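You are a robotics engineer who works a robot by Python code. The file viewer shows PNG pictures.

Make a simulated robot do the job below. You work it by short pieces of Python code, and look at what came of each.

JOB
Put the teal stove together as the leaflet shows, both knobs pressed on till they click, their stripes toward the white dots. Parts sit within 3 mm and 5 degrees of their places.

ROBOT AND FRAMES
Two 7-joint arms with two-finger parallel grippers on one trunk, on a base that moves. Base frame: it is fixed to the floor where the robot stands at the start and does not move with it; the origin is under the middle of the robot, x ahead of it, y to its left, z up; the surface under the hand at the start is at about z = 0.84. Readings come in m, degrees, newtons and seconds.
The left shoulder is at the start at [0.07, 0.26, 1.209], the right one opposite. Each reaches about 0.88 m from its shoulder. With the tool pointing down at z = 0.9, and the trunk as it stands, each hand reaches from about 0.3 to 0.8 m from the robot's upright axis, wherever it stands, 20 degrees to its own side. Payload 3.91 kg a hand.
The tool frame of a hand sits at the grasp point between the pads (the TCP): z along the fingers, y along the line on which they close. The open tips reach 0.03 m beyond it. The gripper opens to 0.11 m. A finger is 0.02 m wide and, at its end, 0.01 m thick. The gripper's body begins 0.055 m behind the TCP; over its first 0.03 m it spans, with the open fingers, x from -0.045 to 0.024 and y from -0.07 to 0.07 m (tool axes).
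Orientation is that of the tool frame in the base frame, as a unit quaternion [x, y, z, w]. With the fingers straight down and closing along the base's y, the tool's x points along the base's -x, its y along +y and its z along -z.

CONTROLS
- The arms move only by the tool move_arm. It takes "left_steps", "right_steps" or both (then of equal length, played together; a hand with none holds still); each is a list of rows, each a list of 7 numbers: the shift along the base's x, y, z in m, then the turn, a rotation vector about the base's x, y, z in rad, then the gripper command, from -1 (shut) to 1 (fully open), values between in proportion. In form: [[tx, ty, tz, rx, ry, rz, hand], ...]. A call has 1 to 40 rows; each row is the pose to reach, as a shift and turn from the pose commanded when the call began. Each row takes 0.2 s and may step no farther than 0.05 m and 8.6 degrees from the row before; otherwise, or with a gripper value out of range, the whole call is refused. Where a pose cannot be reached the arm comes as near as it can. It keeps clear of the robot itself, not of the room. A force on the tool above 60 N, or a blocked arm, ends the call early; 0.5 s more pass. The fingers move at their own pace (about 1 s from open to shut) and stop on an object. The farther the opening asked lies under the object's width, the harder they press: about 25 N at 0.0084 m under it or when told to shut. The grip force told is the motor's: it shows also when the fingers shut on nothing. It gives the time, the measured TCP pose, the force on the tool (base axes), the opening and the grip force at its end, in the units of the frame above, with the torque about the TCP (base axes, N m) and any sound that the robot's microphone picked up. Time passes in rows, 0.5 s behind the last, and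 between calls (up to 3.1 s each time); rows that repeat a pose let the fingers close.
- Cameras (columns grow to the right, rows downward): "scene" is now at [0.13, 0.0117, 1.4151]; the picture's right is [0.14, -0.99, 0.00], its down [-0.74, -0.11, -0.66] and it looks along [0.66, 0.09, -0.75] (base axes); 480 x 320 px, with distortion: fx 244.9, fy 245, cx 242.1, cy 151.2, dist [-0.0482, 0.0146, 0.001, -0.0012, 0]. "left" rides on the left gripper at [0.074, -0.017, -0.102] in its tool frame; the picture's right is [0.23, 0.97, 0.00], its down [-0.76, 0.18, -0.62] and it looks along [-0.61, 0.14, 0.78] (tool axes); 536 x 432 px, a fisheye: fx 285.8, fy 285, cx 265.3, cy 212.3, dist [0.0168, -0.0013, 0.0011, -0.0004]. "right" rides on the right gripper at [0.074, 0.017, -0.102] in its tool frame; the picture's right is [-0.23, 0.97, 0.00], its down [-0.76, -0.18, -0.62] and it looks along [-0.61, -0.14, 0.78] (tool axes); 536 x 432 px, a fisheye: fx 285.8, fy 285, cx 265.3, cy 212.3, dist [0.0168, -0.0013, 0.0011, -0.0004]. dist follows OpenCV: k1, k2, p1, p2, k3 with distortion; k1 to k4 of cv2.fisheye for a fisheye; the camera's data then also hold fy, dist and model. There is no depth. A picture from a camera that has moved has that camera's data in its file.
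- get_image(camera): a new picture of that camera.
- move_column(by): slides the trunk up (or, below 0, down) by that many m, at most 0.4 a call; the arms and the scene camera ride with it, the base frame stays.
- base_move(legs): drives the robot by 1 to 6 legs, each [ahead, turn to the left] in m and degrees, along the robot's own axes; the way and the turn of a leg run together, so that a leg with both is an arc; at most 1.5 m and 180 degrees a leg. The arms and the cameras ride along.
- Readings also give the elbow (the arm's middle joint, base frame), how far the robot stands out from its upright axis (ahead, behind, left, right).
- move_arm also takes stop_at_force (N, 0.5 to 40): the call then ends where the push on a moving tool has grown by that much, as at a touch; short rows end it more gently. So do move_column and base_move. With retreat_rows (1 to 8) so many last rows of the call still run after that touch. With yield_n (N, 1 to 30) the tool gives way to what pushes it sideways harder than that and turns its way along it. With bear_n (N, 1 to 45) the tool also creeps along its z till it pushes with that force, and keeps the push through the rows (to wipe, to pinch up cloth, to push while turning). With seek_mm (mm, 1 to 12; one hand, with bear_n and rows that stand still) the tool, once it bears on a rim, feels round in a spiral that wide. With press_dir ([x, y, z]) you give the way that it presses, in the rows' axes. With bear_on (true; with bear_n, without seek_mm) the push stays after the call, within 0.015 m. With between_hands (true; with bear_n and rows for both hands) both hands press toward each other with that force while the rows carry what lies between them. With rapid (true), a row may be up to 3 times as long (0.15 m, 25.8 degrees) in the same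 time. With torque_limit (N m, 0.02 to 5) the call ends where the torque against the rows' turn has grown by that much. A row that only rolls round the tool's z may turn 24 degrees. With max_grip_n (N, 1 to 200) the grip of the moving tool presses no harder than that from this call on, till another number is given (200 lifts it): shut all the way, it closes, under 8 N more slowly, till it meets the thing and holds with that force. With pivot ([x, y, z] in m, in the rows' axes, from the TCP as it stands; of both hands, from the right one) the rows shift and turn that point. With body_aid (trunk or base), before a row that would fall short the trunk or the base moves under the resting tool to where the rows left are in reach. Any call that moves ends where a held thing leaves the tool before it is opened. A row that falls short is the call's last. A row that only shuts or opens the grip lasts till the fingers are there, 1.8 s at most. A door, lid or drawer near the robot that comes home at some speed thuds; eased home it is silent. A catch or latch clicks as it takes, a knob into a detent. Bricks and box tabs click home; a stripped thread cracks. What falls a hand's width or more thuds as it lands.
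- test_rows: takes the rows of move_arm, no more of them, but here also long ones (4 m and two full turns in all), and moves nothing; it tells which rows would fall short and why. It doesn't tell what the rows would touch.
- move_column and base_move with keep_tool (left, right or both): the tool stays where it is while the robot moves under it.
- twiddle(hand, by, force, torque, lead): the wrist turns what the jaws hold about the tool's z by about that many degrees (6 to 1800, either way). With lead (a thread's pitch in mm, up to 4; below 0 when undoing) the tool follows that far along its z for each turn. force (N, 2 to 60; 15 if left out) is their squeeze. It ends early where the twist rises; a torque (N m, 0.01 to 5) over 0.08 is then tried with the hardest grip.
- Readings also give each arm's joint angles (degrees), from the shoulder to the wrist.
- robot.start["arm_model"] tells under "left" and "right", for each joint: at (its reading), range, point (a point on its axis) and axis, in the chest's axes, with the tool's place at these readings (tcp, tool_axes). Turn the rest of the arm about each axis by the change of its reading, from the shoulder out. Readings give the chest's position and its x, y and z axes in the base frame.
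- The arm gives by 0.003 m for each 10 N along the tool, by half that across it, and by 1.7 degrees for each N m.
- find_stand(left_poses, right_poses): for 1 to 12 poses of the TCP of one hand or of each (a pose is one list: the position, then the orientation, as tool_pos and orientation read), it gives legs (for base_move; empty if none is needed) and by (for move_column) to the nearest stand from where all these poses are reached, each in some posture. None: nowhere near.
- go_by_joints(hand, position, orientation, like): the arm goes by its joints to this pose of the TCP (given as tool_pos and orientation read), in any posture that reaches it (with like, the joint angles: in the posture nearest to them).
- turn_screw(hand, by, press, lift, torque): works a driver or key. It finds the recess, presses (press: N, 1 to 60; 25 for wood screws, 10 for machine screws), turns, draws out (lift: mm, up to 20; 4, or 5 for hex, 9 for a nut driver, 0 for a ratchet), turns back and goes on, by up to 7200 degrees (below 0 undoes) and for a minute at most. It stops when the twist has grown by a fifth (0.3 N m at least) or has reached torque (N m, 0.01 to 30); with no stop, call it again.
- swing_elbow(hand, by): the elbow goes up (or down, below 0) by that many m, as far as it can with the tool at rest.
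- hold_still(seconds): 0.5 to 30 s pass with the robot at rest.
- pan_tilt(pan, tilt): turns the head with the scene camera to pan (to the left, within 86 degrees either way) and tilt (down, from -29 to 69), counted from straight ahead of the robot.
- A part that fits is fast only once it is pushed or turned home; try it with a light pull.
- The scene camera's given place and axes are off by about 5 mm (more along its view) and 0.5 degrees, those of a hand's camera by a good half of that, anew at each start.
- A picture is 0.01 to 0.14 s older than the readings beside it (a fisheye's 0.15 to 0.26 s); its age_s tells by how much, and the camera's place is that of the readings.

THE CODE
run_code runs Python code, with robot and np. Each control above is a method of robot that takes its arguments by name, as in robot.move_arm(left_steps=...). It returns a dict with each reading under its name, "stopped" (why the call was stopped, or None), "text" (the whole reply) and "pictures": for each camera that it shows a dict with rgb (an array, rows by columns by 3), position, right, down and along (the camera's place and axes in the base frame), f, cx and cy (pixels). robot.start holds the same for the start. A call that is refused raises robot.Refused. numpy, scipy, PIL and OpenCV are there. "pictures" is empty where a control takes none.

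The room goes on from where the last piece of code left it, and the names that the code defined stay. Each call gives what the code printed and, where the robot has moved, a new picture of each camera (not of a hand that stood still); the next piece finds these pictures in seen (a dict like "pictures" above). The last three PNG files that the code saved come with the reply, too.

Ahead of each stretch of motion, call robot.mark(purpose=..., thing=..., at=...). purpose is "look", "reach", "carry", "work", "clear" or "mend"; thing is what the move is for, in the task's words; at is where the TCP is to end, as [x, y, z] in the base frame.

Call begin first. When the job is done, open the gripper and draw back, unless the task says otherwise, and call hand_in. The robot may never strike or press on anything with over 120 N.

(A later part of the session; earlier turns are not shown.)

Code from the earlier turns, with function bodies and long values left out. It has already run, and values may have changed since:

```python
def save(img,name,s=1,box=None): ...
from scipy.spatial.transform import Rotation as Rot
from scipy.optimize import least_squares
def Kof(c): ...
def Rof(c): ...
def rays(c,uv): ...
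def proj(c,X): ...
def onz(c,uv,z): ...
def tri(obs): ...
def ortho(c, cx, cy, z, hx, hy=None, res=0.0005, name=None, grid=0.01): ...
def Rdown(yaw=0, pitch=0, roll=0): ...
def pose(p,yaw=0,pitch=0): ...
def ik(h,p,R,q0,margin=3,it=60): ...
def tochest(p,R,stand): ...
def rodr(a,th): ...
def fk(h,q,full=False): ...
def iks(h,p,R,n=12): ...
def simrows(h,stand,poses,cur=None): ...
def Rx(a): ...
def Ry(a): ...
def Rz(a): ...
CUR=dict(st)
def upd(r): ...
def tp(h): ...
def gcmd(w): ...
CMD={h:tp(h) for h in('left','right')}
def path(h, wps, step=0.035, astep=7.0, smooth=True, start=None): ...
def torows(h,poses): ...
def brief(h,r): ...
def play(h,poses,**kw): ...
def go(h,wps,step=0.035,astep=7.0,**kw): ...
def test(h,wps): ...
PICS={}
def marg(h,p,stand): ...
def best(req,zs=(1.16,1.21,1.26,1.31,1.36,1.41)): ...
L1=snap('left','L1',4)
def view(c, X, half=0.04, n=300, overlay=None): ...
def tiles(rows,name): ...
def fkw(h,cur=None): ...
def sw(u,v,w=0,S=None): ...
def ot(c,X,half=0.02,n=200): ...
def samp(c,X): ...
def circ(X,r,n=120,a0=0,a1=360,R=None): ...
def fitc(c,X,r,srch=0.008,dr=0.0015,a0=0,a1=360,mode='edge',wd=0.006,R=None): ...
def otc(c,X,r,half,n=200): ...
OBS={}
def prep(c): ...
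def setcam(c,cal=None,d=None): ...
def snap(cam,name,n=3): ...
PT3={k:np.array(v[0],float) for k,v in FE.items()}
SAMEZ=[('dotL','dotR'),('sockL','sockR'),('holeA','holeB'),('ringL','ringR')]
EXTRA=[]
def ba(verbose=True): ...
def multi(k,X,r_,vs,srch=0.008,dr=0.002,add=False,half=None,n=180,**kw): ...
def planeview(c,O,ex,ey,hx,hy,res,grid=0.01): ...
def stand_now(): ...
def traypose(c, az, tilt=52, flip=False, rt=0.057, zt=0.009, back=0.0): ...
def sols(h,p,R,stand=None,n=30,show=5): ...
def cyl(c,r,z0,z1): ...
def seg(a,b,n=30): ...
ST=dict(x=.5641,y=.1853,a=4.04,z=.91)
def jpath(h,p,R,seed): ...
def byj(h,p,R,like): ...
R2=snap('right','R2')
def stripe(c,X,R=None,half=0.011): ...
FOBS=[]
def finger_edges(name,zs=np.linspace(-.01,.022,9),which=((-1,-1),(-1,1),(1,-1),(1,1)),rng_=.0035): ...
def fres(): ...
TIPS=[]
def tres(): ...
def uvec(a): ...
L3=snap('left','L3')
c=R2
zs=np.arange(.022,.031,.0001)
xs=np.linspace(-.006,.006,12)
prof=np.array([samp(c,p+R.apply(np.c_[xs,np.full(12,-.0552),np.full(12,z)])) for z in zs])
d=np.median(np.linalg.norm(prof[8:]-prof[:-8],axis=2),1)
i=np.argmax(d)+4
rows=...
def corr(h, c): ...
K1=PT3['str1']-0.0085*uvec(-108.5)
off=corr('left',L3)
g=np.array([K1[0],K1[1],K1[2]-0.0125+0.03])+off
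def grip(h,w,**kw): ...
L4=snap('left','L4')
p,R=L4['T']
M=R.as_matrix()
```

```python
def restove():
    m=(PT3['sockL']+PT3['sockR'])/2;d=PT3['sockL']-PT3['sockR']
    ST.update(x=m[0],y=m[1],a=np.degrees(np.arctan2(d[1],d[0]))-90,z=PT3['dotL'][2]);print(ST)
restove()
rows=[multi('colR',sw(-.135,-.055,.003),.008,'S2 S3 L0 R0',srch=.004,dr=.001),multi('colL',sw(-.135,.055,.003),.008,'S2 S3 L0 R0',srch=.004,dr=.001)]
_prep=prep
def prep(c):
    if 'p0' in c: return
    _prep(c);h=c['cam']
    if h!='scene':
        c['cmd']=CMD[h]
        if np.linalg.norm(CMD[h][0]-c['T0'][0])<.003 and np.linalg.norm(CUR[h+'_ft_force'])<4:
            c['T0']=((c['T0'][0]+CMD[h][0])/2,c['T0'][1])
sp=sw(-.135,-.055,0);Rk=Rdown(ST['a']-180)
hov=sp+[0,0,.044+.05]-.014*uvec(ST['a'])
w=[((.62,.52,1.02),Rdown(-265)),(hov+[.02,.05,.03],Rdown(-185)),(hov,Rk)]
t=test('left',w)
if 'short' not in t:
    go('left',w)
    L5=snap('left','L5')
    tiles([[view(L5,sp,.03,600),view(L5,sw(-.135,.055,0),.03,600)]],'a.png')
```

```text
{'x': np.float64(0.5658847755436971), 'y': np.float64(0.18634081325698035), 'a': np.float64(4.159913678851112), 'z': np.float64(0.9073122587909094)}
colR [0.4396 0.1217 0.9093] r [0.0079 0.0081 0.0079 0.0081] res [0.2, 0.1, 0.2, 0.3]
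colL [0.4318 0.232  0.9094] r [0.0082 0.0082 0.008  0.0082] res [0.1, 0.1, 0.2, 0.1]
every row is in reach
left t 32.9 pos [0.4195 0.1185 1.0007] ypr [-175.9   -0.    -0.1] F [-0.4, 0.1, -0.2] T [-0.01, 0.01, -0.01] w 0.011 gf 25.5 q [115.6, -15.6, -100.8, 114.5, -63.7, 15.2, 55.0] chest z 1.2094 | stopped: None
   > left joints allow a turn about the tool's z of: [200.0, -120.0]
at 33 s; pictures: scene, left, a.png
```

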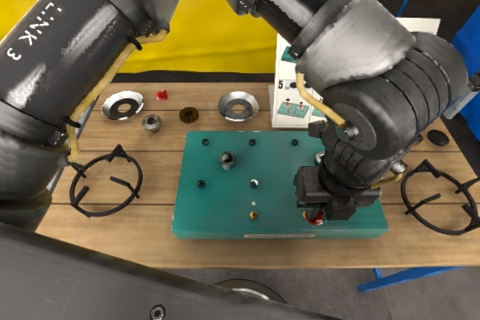

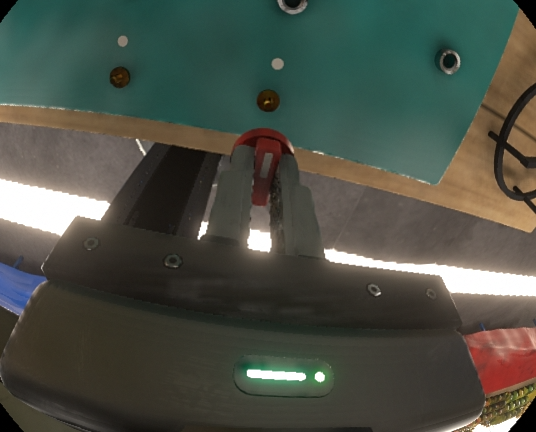

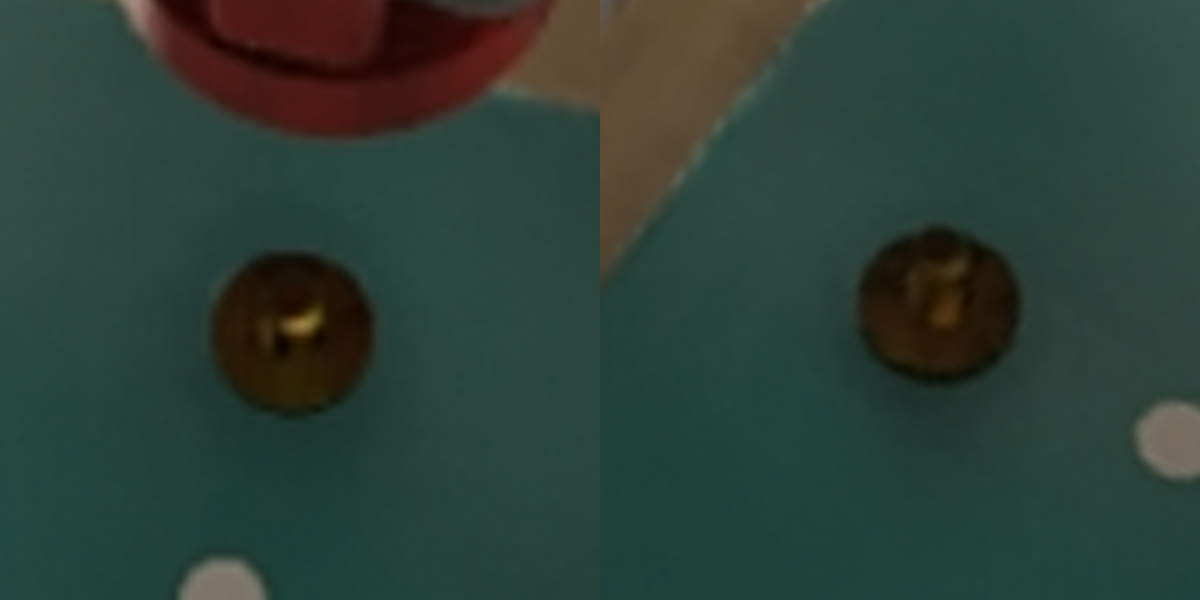

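```python
rows=[multi('colR',sw(-.130,-.055,.002),.008,'S2 L0 R0 L5',srch=.004,dr=.001,add=True)+multi('dotR',PT3['dotR'],.004,'L5',add=True),multi('colL',sw(-.130,.055,.002),.008,'S2 L0 R0 L5',srch=.004,dr=.001,add=True)+multi('dotL',PT3['dotL'],.004,'L5',add=True),
multi('holeB',PT3['holeB'],.02,'L4',dr=.001,srch=.004,add=True)+multi('bodyLtop',PT3['bodyLtop'],.028,'L4',dr=.0002,srch=.004,add=True)]
for v in('L3','L4'):
    C,a,sz=stripe(PICS[v],PT3['str2']);print(C,a,sz)
    if v=='L4': OBS[v,'str2']=proj(PICS[v],C)[0]
SAMEZ.append(('colL','colR'));ba();restove();tiles(rows,'a.png')
p,R=L5['T'];print(p,L5['cmd'][0],L5['tool'][0],L5['fk'][0])
for z in(.016,.0175,.019):
    C,a,sz=stripe(L5,p+R.apply([.0075,0,z]),R,.0085);print(z,R.inv().apply(C-p),a,sz)
for z in(.030,.031,.032):
    C,rr=fitc(L5,p+R.apply([-.001,0,z]),.018,srch=.001,dr=.0001,a0=-70,a1=70,R=R);print('top',R.inv().apply(C-p),rr)
for z in(.042,.044):
    C,rr=fitc(L5,p+R.apply([-.001,0,z]),.018,srch=.001,dr=.001,a0=-85,a1=85,R=R);print('bot',R.inv().apply(C-p),rr)
```

```text
colR [0.4395 0.1219 0.9096] r [0.0079 0.0079 0.0081 0.0081] res [0.2, 0.2, 0.3, 0.6]
dotR [0.4663 0.1241 0.9073] 0.0041
colL [0.4316 0.2321 0.9098] r [0.0082 0.008  0.0082 0.0081] res [0.1, 0.1, 0.3, 0.6]
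dotL [0.4582 0.2344 0.9073] 0.004
holeB [0.7859 0.6638 0.8382] 0.0201
bodyLtop [0.7007 0.5365 0.8765] 0.0282
[0.8526 0.5463 0.8637] 156.53630532495083 [0.004  0.0169]
[0.8509 0.546  0.8637] 143.4448265441975 [0.0037 0.0138]
scene [ 0.7  1.   3.6 -0.5  7.7  2.2] +- [1.  1.5 0.8 2.4 1.8 1.8]
left [-0.3  1.7 -2.9  2.8  1.   0.1] +- [0.4 0.3 0.5 1.5 1.5 1.1]
right [-3.6 -0.4  4.3  0.2  1.3 -1.1] +- [0.4 0.3 0.6 1.8 1.4 1.1]
bodyLtop [0.7001 0.5371 0.8768] [0.4 0.4 0.9] {'L0': 0.2, 'L1': 0.0, 'L2': 0.2, 'L4': 0.1, 'R1': 0.2}
bodyStop [ 0.7019 -0.2165  0.8768] [0.9 0.7 0.9] {'R0': 0.2, 'R2': 0.1, 'S2': 0.2}
capL [ 0.7303 -0.3104  0.8463] [1.3 1.2 1.7] {'R2': 0.0, 'S0': 0.0, 'S2': 0.0, 'S3': 0.0}
colL [0.4317 0.2321 0.9097] [0.4 0.4 0.8] {'L0': 0.1, 'L5': 0.0, 'R0': 0.1, 'S2': 0.2}
colR [0.4396 0.1219 0.9097] [0.4 0.4 0.8] {'L0': 0.0, 'L5': 0.0, 'R0': 0.1, 'S2': 0.3}
dotL [0.4587 0.234  0.9075] [0.4 0.4 0.8] {'L0': 0.0, 'L5': 0.0, 'R0': 0.1, 'S0': 0.0, 'S1': 0.1, 'S2': 0.0, 'S3': 0.0}
dotR [0.4666 0.1238 0.9075] [0.4 0.4 0.8] {'L0': 0.1, 'L5': 0.1, 'R0': 0.1, 'R1': 0.1, 'S0': 0.1, 'S1': 0.1, 'S2': 0.1, 'S3': 0.0}
holeA [0.8078 0.2957 0.8385] [1.3 0.7 1.3] {'S0': 0.1, 'S1': 0.2, 'S2': 0.1}
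holeB [0.7854 0.664  0.8385] [0.8 0.8 1.3] {'L1': 0.1, 'L2': 0.6, 'L3': 0.2, 'L4': 0.0, 'R1': 0.1, 'S0': 0.1, 'S2': 0.1, 'S3': 0.1}
rimB [0.7858 0.6643 0.851 ] [1.  0.8 1.8] {'L1': 0.2, 'L2': 0.1, 'S2': 0.2}
ringL [0.5058 0.6005 0.8606] [0.5 0.5 0.8] {'L0': 0.1, 'L1': 0.5, 'L2': 0.2, 'S0': 0.1, 'S1': 0.0, 'S2': 0.1, 'S3': 0.1}
ringR [ 0.5203 -0.2184  0.8606] [0.7 0.7 0.8] {'R0': 0.1, 'R1': 0.1, 'R2': 0.2, 'S0': 0.0, 'S2': 0.1, 'S3': 0.1}
sockL [0.5576 0.2986 0.929 ] [0.4 0.4 0.8] {'L1': 0.1, 'R0': 0.0, 'R1': 0.1, 'S0': 0.1, 'S1': 0.1, 'S2': 0.0}
sockR [0.5738 0.0742 0.929 ] [0.4 0.4 0.8] {'L0': 0.3, 'R0': 0.0, 'R1': 0.1, 'R2': 0.2, 'S0': 0.1, 'S1': 0.1, 'S2': 0.1, 'S3': 0.1}
str1 [0.667 0.617 0.864] [0.4 0.5 0.9] {'L0': 0.0, 'L1': 0.1, 'L2': 0.3, 'L3': 0.1, 'R1': 0.2, 'S0': 0.1, 'S2': 0.1, 'S3': 0.0}
str2 [0.85   0.5462 0.864 ] [0.7 0.5 0.9] {'L1': 0.2, 'L2': 0.2, 'L4': 0.0, 'R1': 0.2}
{'L0': [0.3, -0.0, 0.8, -1.0, -0.8, 0.5], 'L1': [0.0, 0.4, 0.6, 0.4, -0.6, -0.3], 'L2': [-0.5, -1.6, -0.6, -1.6, 0.6, -0.3], 'L3': [0.5, 0.2, -0.3, 0.1, 0.1, 0.4], 'L4': [-0.3, 0.5, -0.1, 0.2, 0.0, -0.3], 'L5': [0.3, -0.3, -0.0, -0.1, -0.1, 0.0], 'R0': [-0.1, 0.1, 0.4, 0.2, -0.2, -0.3], 'R1': [-0.1, 0.7, -0.0, 0.4, 0.0, 0.3], 'R2': [-0.2, 0.0, -0.6, -0.5, 0.1, 0.2], 'S0': [-0.2, -0.4, 0.1, -0.8, 0.1, -0.6], 'S1': [-0.2, -0.2, -0.1, 0.9, 0.7, -0.4], 'S2': [0.4, 0.1, -0.0, -0.5, 0.3, 0.0], 'S3': [0.2, 0.2, -0.2, -0.5, -0.1, 0.1]}
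{'x': np.float64(0.5657038090601696), 'y': np.float64(0.18638184510579983), 'a': np.float64(4.1296228329619), 'z': np.float64(0.9075117567426507)}
[0.4207 0.1198 1.0013] [0.4213 0.1207 1.0013] [0.4195 0.1185 1.0007] [0.4197 0.1201 1.0016]
0.016 [0.0113 0.0002 0.016 ] 179.19111268156402 [0.0031 0.0076]
0.0175 [0.0105 0.0004 0.0175] 178.82672512704042 [0.0032 0.0077]
0.019 [0.0098 0.0006 0.019 ] 178.89537348311407 [0.0032 0.0078]
top [-0.0004  0.0003  0.03  ] 0.018099999999999998
top [-0.0008  0.0004  0.031 ] 0.018099999999999998
top [-0.0011  0.0005  0.032 ] 0.018060209524044944
bot [-0.0006  0.0005  0.042 ] 0.018044027273812772
bot [-0.0016  0.0007  0.044 ] 0.01827001081965417
at 33 s; pictures: a.png
```

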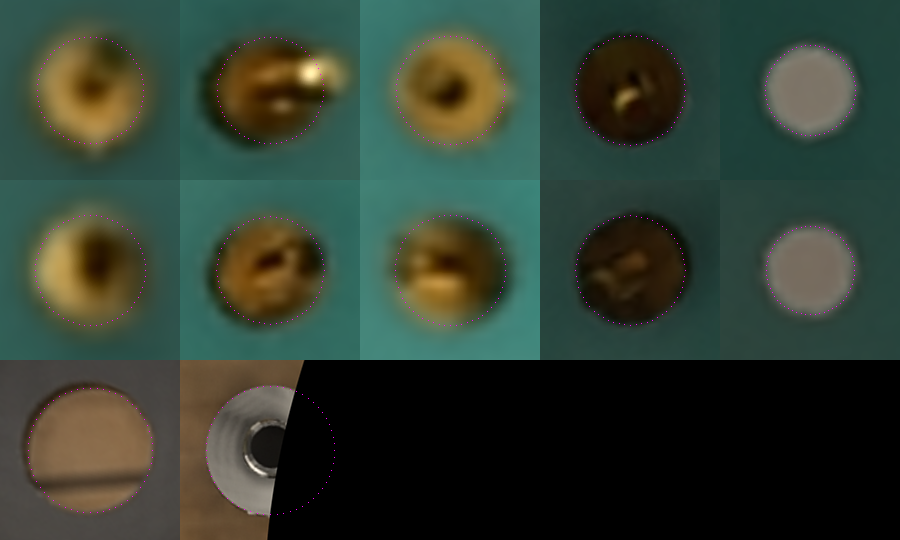

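```python
Rk=Rdown(ST['a']-180)
tg=PT3['colR']-Rk.apply([-.001,.0005,0])+corr('left',L5)*[1,1,0];print(tg)
go('left',[((tg[0],tg[1],0.967),Rk)],step=.02)
r=go('left',[((tg[0],tg[1],0.951),Rk)],step=.002,stop_at_force=4)
```

```text
[0.4411 0.1233 0.9097]
left t 33.9 pos [0.4412 0.1232 0.9656] ypr [-176.    -0.    -0.2] F [0.8, -1.1, 0.2] T [-0.03, 0.03, 0.01] w 0.011 gf 25.0 q [111.3, -15.0, -105.8, 112.3, -62.8, 11.2, 50.9] chest z 1.2093 | stopped: None
   > left joints allow a turn about the tool's z of: [190.0, -120.0]
left t 35.4 pos [0.4409 0.1238 0.9625] ypr [-176.    -0.    -0.1] F [0.6, -1.1, 1.2] T [-0.03, -0.01, 0.03] w 0.0109 gf 25.0 q [110.8, -15.3, -106.2, 112.0, -62.7, 10.8, 50.6] chest z 1.2093 | stopped: stopped in row 5 (left hand): the force on the tool changed by as much as was asked; the commanded pose now lies on the row's line, as far along as the tool got
   > left joints allow a turn about the tool's z of: [190.0, -120.0]
   > stopped in row 5 (left hand): the force on the tool changed by as much as was asked; the commanded pose now lies on the row's line, as far along as the tool got
at 35 s; pictures: scene, left
```

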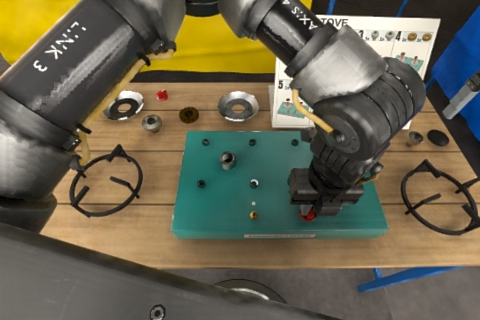

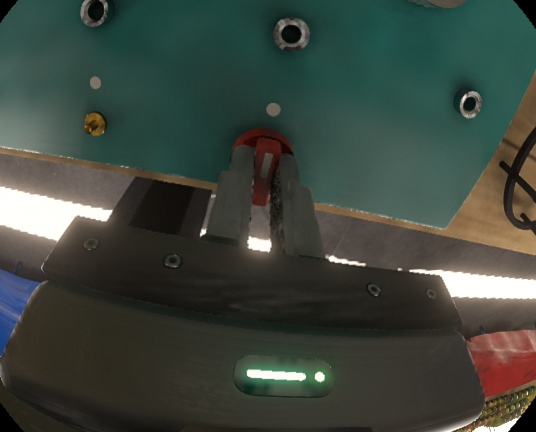

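```python
RAD={'dotL':.004,'dotR':.004,'colL':.008,'colR':.008,'sockL':.0192,'sockR':.0192}
def locate(name,ks,show=False):
    # pose of one picture from known landmarks
    c=PICS[name];row=[]
    for k in ks:
        C,rr=fitc(c,PT3[k],RAD[k],srch=.003,dr=.0005);OBS[name,k]=proj(c,C)[0];row.append(otc(c,C,rr,RAD[k]*1.3+.003,180));print(k,((C-PT3[k])*1000).round(1),round(rr,4))
    def f(d):
        setcam(c,d=d);return np.r_[((proj(c,[PT3[k] for k in ks])-[OBS[name,k] for k in ks])/.3).ravel(),d[:3]/.001,d[3:]/.0015]
    c['d']=least_squares(f,np.zeros(6),x_scale=1e-3).x;setcam(c);print(name,'d',(c['d']*1000).round(1),'tool',c['T'][0]);return row
L6=snap('left','L6');row=locate('L6',['dotL','dotR','colL'])
p,R=L6['T'];print('spindle in tool',R.inv().apply(PT3['colR']-p))
C,rr=fitc(L6,p+R.apply([-.001,0,.043]),.018,srch=.001,dr=.0002,a0=-85,a1=85,R=R);print('bot',R.inv().apply(C-p),rr)
tiles([[view(L6,PT3['colL']+[0,0,.003],.012,600,overlay=[PT3['colL']+[0,0,z] for z in np.arange(0,.0121,.002)]),view(L6,p+R.apply([0,0,.03]),.03,600)]],'a.png')
```

```text
dotL [-1.1  1.1  0. ] 0.0041
dotR [-1.1  0.7  0. ] 0.0041
colL [-1.5  1.2  0. ] 0.0082
L6 d [ 0.9 -0.8 -0.6 -0.3 -0.2 -0.2] tool [0.4418 0.1227 0.962 ]
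spindle in tool [-0.0023  0.0007  0.0523]
bot [-0.0012  0.0004  0.043 ] 0.018199999999999997
at 35 s; pictures: a.png
```

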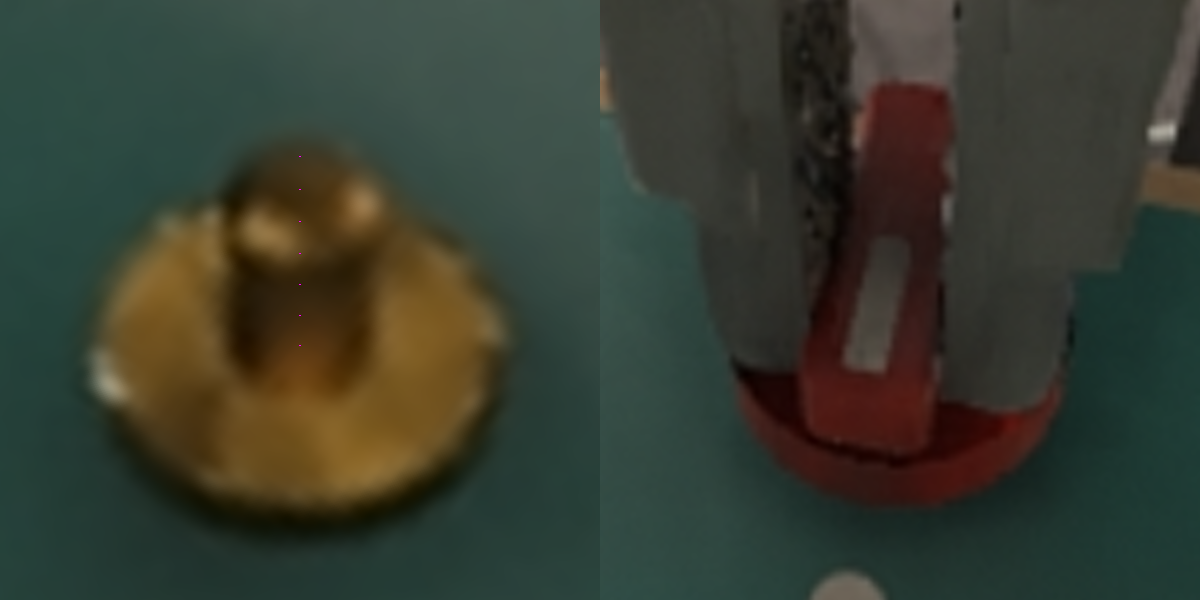

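```python
p0,_=CMD['left'];CMD['left']=(p0,Rk)
q=p0+Rk.apply([-.001,.0003,0])
robot.mark(purpose='work',thing='first knob',at=[q[0],q[1],0.952])
r=go('left',[(q,),(q-[0,0,.019],)],step=.002,stop_at_force=25)
```

```text
left t 38.3 pos [0.4403 0.121  0.9547] ypr [-176.    -0.1    0. ] F [1.6, -2.2, 0.0] T [-0.06, -0.02, 0.02] w 0.0109 gf 24.8 q [109.7, -15.6, -106.7, 111.9, -62.7, 9.5, 50.7] chest z 1.2091 | stopped: stopped in row 12 (left hand): the force on the tool changed by as much as was asked; the commanded pose now lies on the row's line, as far along as the tool got
   > left joints allow a turn about the tool's z of: [180.0, -120.0]
   > heard: snap
   > stopped in row 12 (left hand): the force on the tool changed by as much as was asked; the commanded pose now lies on the row's line, as far along as the tool got
at 38 s; pictures: scene, left
```

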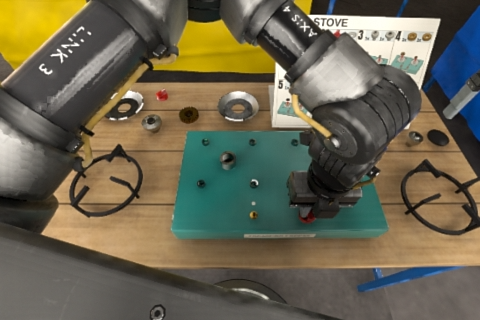

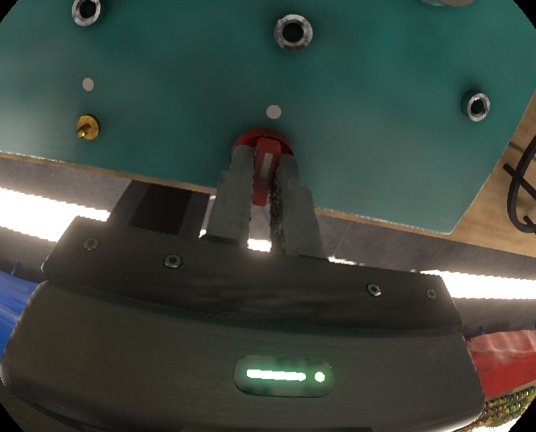

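```python
L7=snap('left','L7');row=locate('L7',['dotL','dotR','colL'])
p,R=L7['T'];print('spindle in tool',R.inv().apply(PT3['colR']-p))
C,rr=fitc(L7,p+R.apply([-.001,0,.043]),.018,srch=.001,dr=.0002,a0=-85,a1=85,R=R);print('bot',R.inv().apply(C-p),rr)
p0,_=CMD['left']
r=go('left',[(p0+[0,0,.004],)],step=.001,stop_at_force=4)
```

```text
dotL [-0.6 -0.7  0. ] 0.0041
dotR [-0.7 -1.2  0. ] 0.0041
colL [-1.  -0.6  0. ] 0.0082
L7 d [ 0.5  1.1 -0.6 -0.  -0.1  0. ] tool [0.4407 0.1224 0.9541]
spindle in tool [-0.0013  0.0004  0.0444]
bot [-0.0012  0.0004  0.043 ] 0.018199999999999997
left t 39.7 pos [0.4403 0.121  0.9547] ypr [-176.   -0.    0.] F [-1.2, -2.5, -0.4] T [-0.07, -0.03, 0.01] w 0.0109 gf 25.2 q [109.7, -15.6, -106.7, 111.9, -62.7, 9.5, 50.7] chest z 1.2097 | stopped: stopped in row 4 (left hand): the force on the tool changed by as much as was asked; the commanded pose now lies on the row's line, as far along as the tool got
   > left joints allow a turn about the tool's z of: [180.0, -120.0]
   > stopped in row 4 (left hand): the force on the tool changed by as much as was asked; the commanded pose now lies on the row's line, as far along as the tool got
at 40 s; pictures: scene
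```

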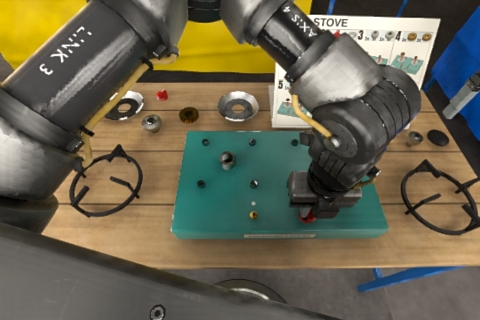

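```python
p0,_=CMD['left'];CMD['left']=(p0,Rk)
K2=PT3['str2']-0.0085*uvec(-36.6);R2k=Rdown(-216.6)
w=[(p0+[0,0,.06],),((.78,.49,1.0),R2k),((K2[0],K2[1],.912),R2k)]
t=test('left',w+[((K2[0],K2[1],.88),)])
robot.mark(purpose='clear',thing='first knob',at=(p0+[0,0,.06]).tolist())
grip('left',.032)
if 'short' not in t:
    robot.mark(purpose='reach',thing='second knob',at=[K2[0],K2[1],.881])
    go('left',w)
    L8=snap('left','L8');S4=snap('scene','S4')
    print(stripe(L8,PT3['str2']),PT3['str2'],L8['T'][0],CMD['left'][0])
    tiles([[planeview(L8,K2,uvec(-36.6+90),uvec(-36.6),.03,.03,.0001),view(S4,PT3['colR'],.05,600)]],'a.png')
```

```text
every row is in reach
left t 40.4 pos [0.4396 0.1217 0.9534] ypr [-176.   -0.    0.] F [-0.2, 0.3, 0.7] T [-0.02, -0.03, -0.02] w 0.0322 gf 0.1 q [109.7, -15.5, -106.8, 112.0, -62.8, 9.5, 50.8] chest z 1.2096 | stopped: None
   > left_mean force: [0.01, -1.01, 0.07]
   > right_mean force: [-0.08, 0.09, -0.03]
   > left joints allow a turn about the tool's z of: [180.0, -120.0]
left t 45.1 pos [0.8444 0.5524 0.911 ] ypr [143.5   0.   -0.1] F [0.5, -0.5, -0.6] T [0.02, 0.0, 0.02] w 0.0322 gf 0.0 q [98.1, 25.7, -132.1, 46.9, -64.9, 30.9, -91.4] chest z 1.2068 | stopped: None
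   > left joints allow a turn about the tool's z of: [90.0, -280.0]
(array([0.8482, 0.5453, 0.864 ]), np.float64(143.23041646599864), array([0.0038, 0.0138])) [0.85   0.5462 0.864 ] [0.8436 0.5516 0.9116] [0.8432 0.5513 0.912 ]
at 45 s; pictures: scene, left, a.png
```

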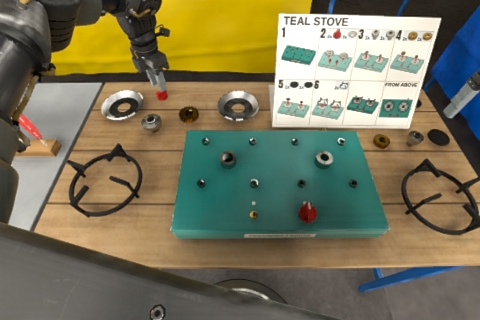

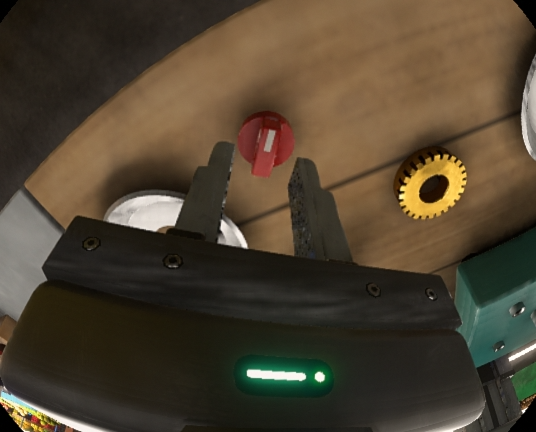

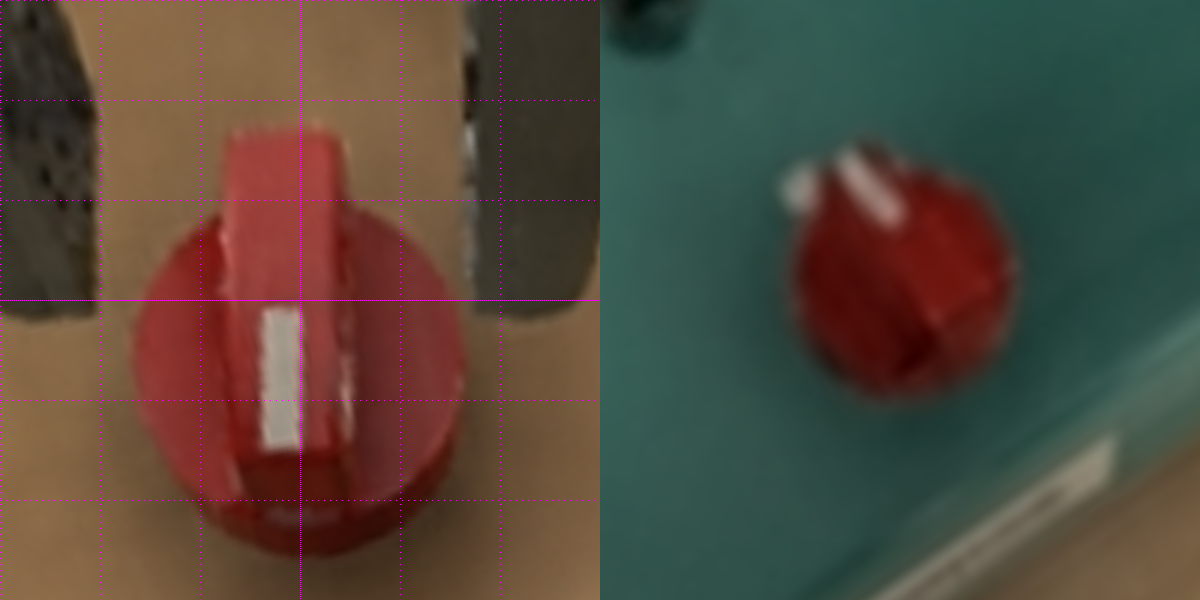

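```python
g=np.array([K2[0]-.002,K2[1]-.0011,.8815])
go('left',[(g,R2k)],step=.015);grip('left',0)
tg=PT3['colL']+[0,.0005,0]
robot.mark(purpose='carry',thing='second knob',at=[tg[0],tg[1],0.954])
w=[(g+[-.005,-.004,.07],),((.74,.47,1.02),Rdown(-205)),((tg[0]+.01,tg[1]+.01,1.005),Rk),((tg[0],tg[1],.970),Rk)]
t=test('left',w)
if 'short' not in t and CUR['left_gripper_width']>.008:
    go('left',w)
    L9=snap('left','L9');row=locate('L9',['dotL','dotR'])
    p,R=L9['T'];print('spindle in tool',R.inv().apply(PT3['colL']-p))
    C,rr=fitc(L9,p+R.apply([0,0,.043]),.018,srch=.0015,dr=.0002,a0=-85,a1=85,R=R);print('bot',R.inv().apply(C-p),rr)
    M=R.as_matrix();tiles([[planeview(L9,p+R.apply([0,0,.0175]),-M[:,1],M[:,0],.03,.03,.0001),planeview(L8,(.754,.44,.855),(0,-1,0),(-1,0,0),.036,.036,.00012)[:600]]],'a.png')
```

```text
left t 46.4 pos [0.8408 0.5525 0.8806] ypr [143.5  -0.   -0.3] F [0.2, -0.3, 1.8] T [-0.02, -0.03, 0.01] w 0.0322 gf 0.1 q [93.5, 26.0, -127.7, 44.4, -65.1, 27.1, -93.4] chest z 1.2091 | stopped: None
   > left joints allow a turn about the tool's z of: [90.0, -300.0]
left t 47.2 pos [0.8409 0.5525 0.8807] ypr [143.5  -0.   -0.3] F [-0.2, -0.7, 1.2] T [-0.01, 0.03, -0.01] w 0.0109 gf 25.1 q [93.5, 26.0, -127.7, 44.5, -65.2, 27.1, -93.4] chest z 1.209 | stopped: None
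   > left_mean force: [-0.07, -0.1, 1.01]
   > right_mean force: [0.0, 0.06, -0.03]
   > left joints allow a turn about the tool's z of: [90.0, -300.0]
every row is in reach
left t 51.5 pos [0.4332 0.2346 0.9706] ypr [-175.9    0.1    0.2] F [0.9, 0.0, -0.7] T [-0.03, -0.02, -0.01] w 0.0108 gf 25.0 q [110.1, -1.7, -104.6, 134.9, -64.9, 3.9, 58.5] chest z 1.2086 | stopped: None
   > left joints allow a turn about the tool's z of: [230.0, -110.0]
dotL [-1.5 -1.7  0. ] 0.0041
dotR [-1.6 -2.9  0. ] 0.0041
L9 d [ 1.1  1.5 -1.5  0.6 -0.   0.5] tool [0.4333 0.2353 0.9686]
spindle in tool [-0.0017  0.0029  0.059 ]
bot [0.0011 0.0004 0.043 ] 0.01814241999981749
at 52 s; pictures: scene, left, a.png
```

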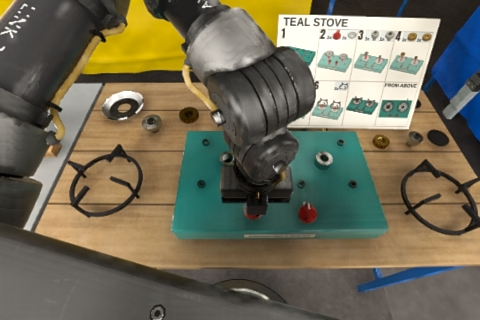

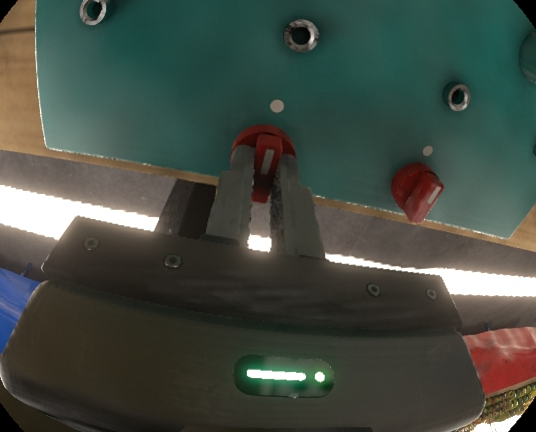

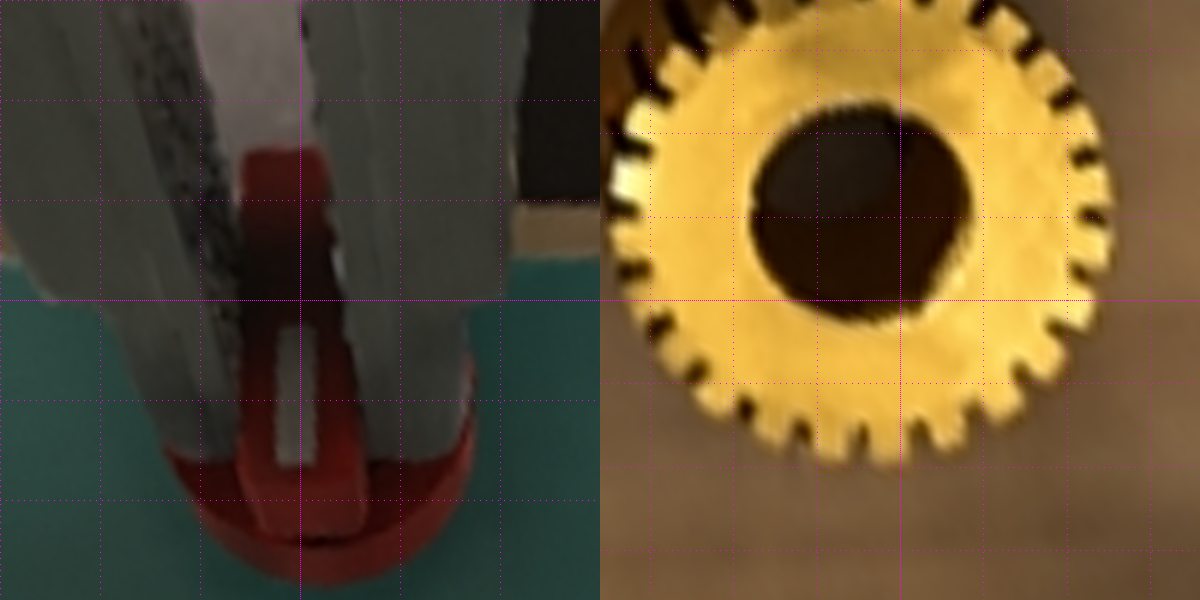

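```python
p0,_=CMD['left'];q=p0+Rk.apply([-.0028,.0025,0.003])
go('left',[(q,)],step=.005)
L10=snap('left','L10');row=locate('L10',['dotL','dotR'])
p,R=L10['T'];e=R.inv().apply(PT3['colL']-p)-[.0011,.0004,0];print('error',e)
```

```text
left t 52.1 pos [0.4306 0.2309 0.9662] ypr [-175.9    0.1    0.2] F [0.0, 0.7, 0.1] T [0.03, 0.01, -0.03] w 0.0108 gf 24.9 q [109.7, -2.4, -104.8, 134.4, -65.0, 3.6, 58.7] chest z 1.2086 | stopped: None
   > left joints allow a turn about the tool's z of: [230.0, -110.0]
dotL [-2.2 -2.5  0. ] 0.004
dotR [-2.1 -2.7  0. ] 0.0041
L10 d [ 2.   2.3 -0.5  0.2 -0.2  0. ] tool [0.4317 0.233  0.9664]
error [-0.001   0.0004  0.0567]
at 52 s; pictures: scene, left
```

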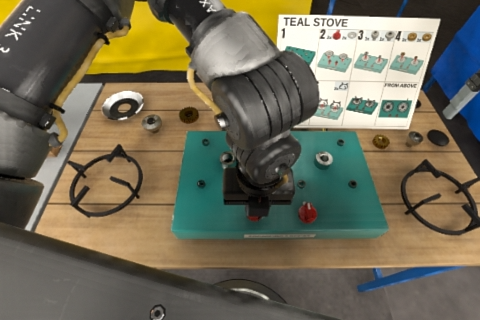

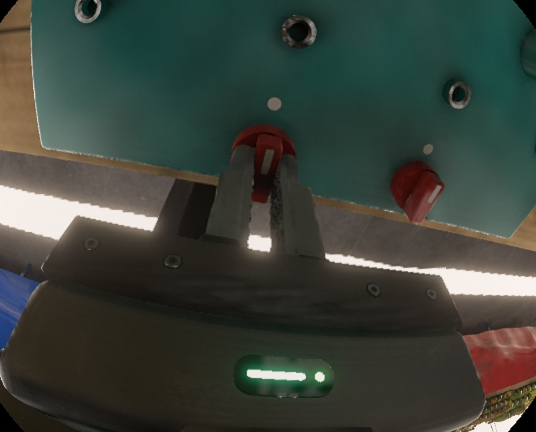

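```python
p0,_=CMD['left'];q=p0+Rk.apply([-.001,.0004,0.001])
robot.mark(purpose='work',thing='second knob',at=[q[0],q[1],0.954])
r=go('left',[(q,),(q-[0,0,.021],)],step=.002,stop_at_force=25)
if 'snap' in r['text']:
    p0,_=CMD['left']
    r=go('left',[(p0+[0,0,.004],)],step=.001,stop_at_force=4)
L11=snap('left','L11');row=locate('L11',['dotL','dotR'])
p,R=L11['T'];print('spindle in tool',R.inv().apply(PT3['colL']-p))
C,rr=fitc(L11,p+R.apply([0.001,0,.043]),.018,srch=.0015,dr=.0002,a0=-85,a1=85,R=R);print('bot',R.inv().apply(C-p),rr)
```

```text
left t 55.4 pos [0.4293 0.2317 0.9544] ypr [-175.9   -0.1    0.1] F [3.7, 1.0, 1.1] T [0.0, -0.03, 0.01] w 0.0108 gf 24.4 q [108.1, -3.4, -105.9, 134.2, -65.5, 1.4, 59.2] chest z 1.2085 | stopped: stopped in row 13 (left hand): the force on the tool changed by as much as was asked; the commanded pose now lies on the row's line, as far along as the tool got
   > left joints allow a turn about the tool's z of: [230.0, -110.0]
   > heard: snap
   > stopped in row 13 (left hand): the force on the tool changed by as much as was asked; the commanded pose now lies on the row's line, as far along as the tool got
left t 56.8 pos [0.4293 0.2316 0.9544] ypr [-175.9   -0.1    0.1] F [3.6, 0.8, 3.1] T [0.01, -0.03, -0.04] w 0.0108 gf 25.0 q [108.0, -3.4, -105.9, 134.3, -65.6, 1.3, 59.3] chest z 1.2088 | stopped: stopped in row 4 (left hand): the force on the tool changed by as much as was asked; the commanded pose now lies on the row's line, as far along as the tool got
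   > left joints allow a turn about the tool's z of: [230.0, -110.0]
   > stopped in row 4 (left hand): the force on the tool changed by as much as was asked; the commanded pose now lies on the row's line, as far along as the tool got
dotL [-0.7 -0.9  0. ] 0.0041
dotR [-0.7 -1.8  0. ] 0.0041
L11 d [ 0.4  0.7 -1.1  0.4  0.   0.2] tool [0.4304 0.2324 0.9534]
spindle in tool [0.0012 0.0004 0.0437]
bot [0.0011 0.0003 0.043 ] 0.018158088446526697
at 57 s; pictures: scene, left
```

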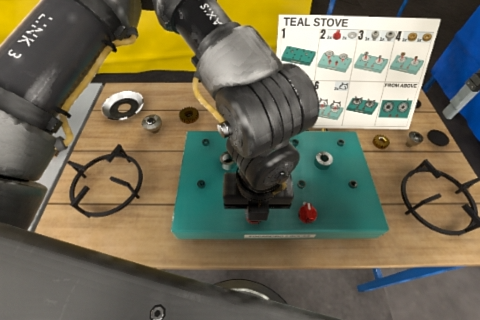

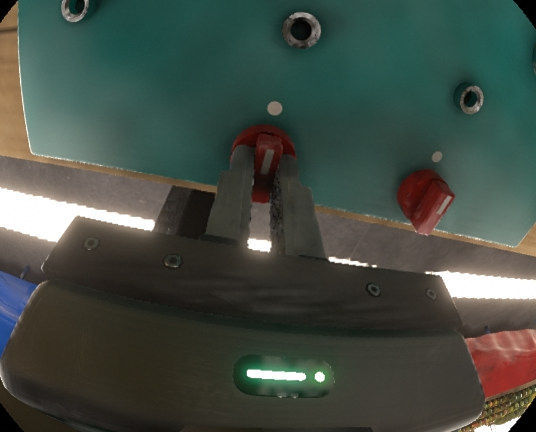

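```python
cB=PT3['holeB'].copy()
def rz(c,cen,az,r0=.04,r1=.075,z0=.83,z1=.865,res=.0001):
    return planeview(c,np.array([cen[0],cen[1],0])+uvec(az)*.055+[0,0,.845],uvec(az),(0,0,-1),.02,.02,res,grid=.005)
# edge points along vertical/radial scans give lines in the (r,z) plane; several azimuths intersect them
def scan(c,cen,az):
    rs=np.arange(.036,.075,.0001)
    prof=np.array([samp(c,circ((cen[0],cen[1],.85),r_,9,az-4,az+4)).mean(0) for r_ in rs])
    return prof
for c in(L4,L3,L1):
    d=c['position']-cB;print(np.degrees(np.arctan2(d[1],d[0])),np.degrees(np.arctan2(np.hypot(d[0],d[1]),d[2])))
ims=[]
for c in(L4,L3):
    im=np.array([samp(c,circ((cB[0],cB[1],.851),r_,720)) for r_ in np.arange(.075,.030,-.0001)]).clip(0,255).astype(np.uint8)
    im[::50,::5]=(255,0,255);im[::5,::60]=(255,0,255);ims.append(im)
tiles([ims,[view(L4,cB+[0,0,.008],.075,720,overlay=np.r_[circ((*cB[:2],.8385),.046),circ((*cB[:2],.851),.066)]),view(L3,cB+[0,0,.008],.075,720,overlay=np.r_[circ((*cB[:2],.8385),.046),circ((*cB[:2],.851),.066)])]],'a.png')
```

```text
-137.83736966782186 38.938600295019995
-137.40074795589203 42.341472231664746
-163.79333429781556 30.38976111513724
at 57 s; pictures: a.png
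```

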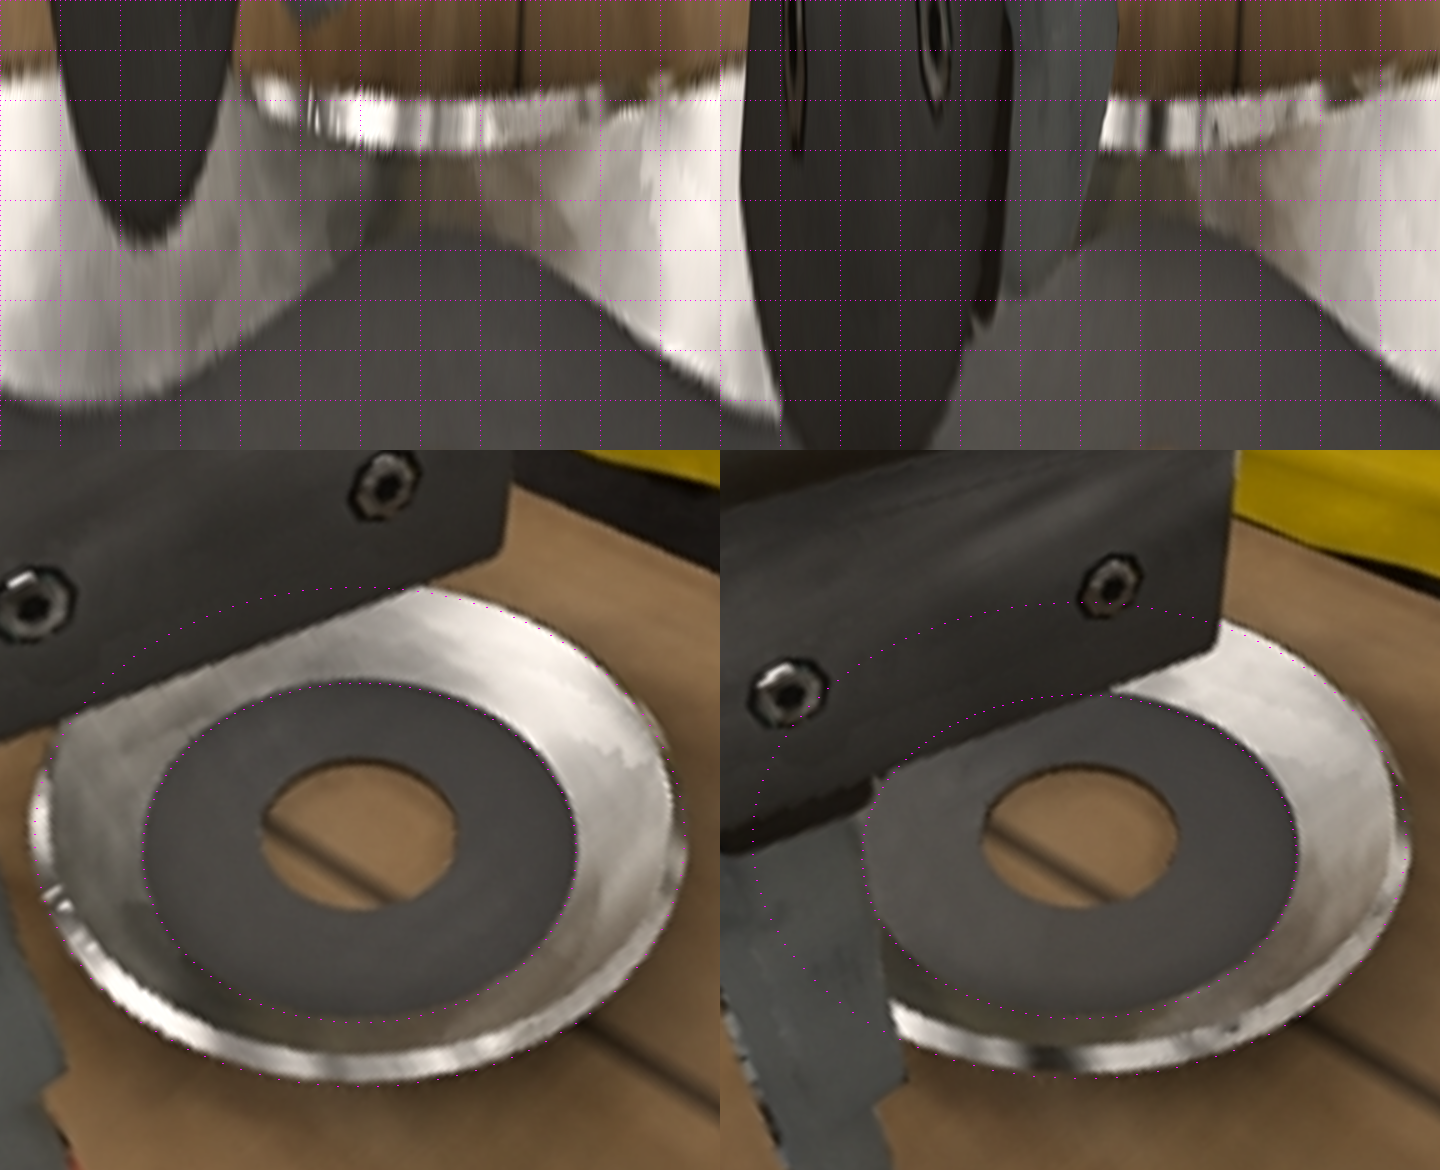

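```python
ZT=0.8375
def rimpose(c,az,s=0.009,n=0.0,tilt=45):
    R=Rdown(az-90,0,-tilt)*Rot.from_euler('z',180,degrees=True)
    tip=np.array(c)+uvec(az)*(.0643-.7071*s-.7071*n)+[0,0,.0158-.7071*s+.7071*n]
    return tip-R.apply([0,0,.03]),R
cA=np.array([*PT3['holeA'][:2],ZT]);azA=105
pre,RA=rimpose(cA,azA,-.012,.004)
p0,_=CMD['left'];CMD['left']=(p0,Rk)
w=[(p0+[0,0,.06],),((.72,.36,1.0),RA,.016),(pre+[0,0,.05],RA),(pre,RA)]
t=test('left',w+[rimpose(cA,azA)])
robot.mark(purpose='clear',thing='second knob',at=(p0+[0,0,.06]).tolist())
grip('left',.028)
if 'short' not in t:
    robot.mark(purpose='reach',thing='first drip tray',at=rimpose(cA,azA)[0].tolist())
    go('left',w)
    L12=snap('left','L12');S5=snap('scene','S5');save(L12['rgb'],'a.png',2.8,(0,0,536,300))
```

```text
every row is in reach
left t 57.6 pos [0.4273 0.2305 0.955 ] ypr [-175.9    0.     0.1] F [-1.3, -0.3, 0.8] T [-0.02, 0.04, 0.01] w 0.0281 gf 0.0 q [108.0, -3.6, -105.9, 134.4, -65.5, 1.3, 59.6] chest z 1.2087 | stopped: None
   > left_mean force: [1.56, 0.28, 0.95]
   > right_mean force: [-0.12, -0.16, -0.15]
   > left joints allow a turn about the tool's z of: [230.0, -110.0]
left t 61.3 pos [0.7835 0.3832 0.885 ] ypr [-165.2   -0.2   44.8] F [-0.2, 0.2, -0.4] T [0.0, -0.01, 0.0] w 0.0158 gf 0.0 q [82.0, 46.4, -104.7, 84.6, -28.4, 16.0, -22.6] chest z 1.2083 | stopped: None
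   > left joints allow a turn about the tool's z of: [170.0, -210.0]
at 61 s; pictures: scene, left, a.png
```

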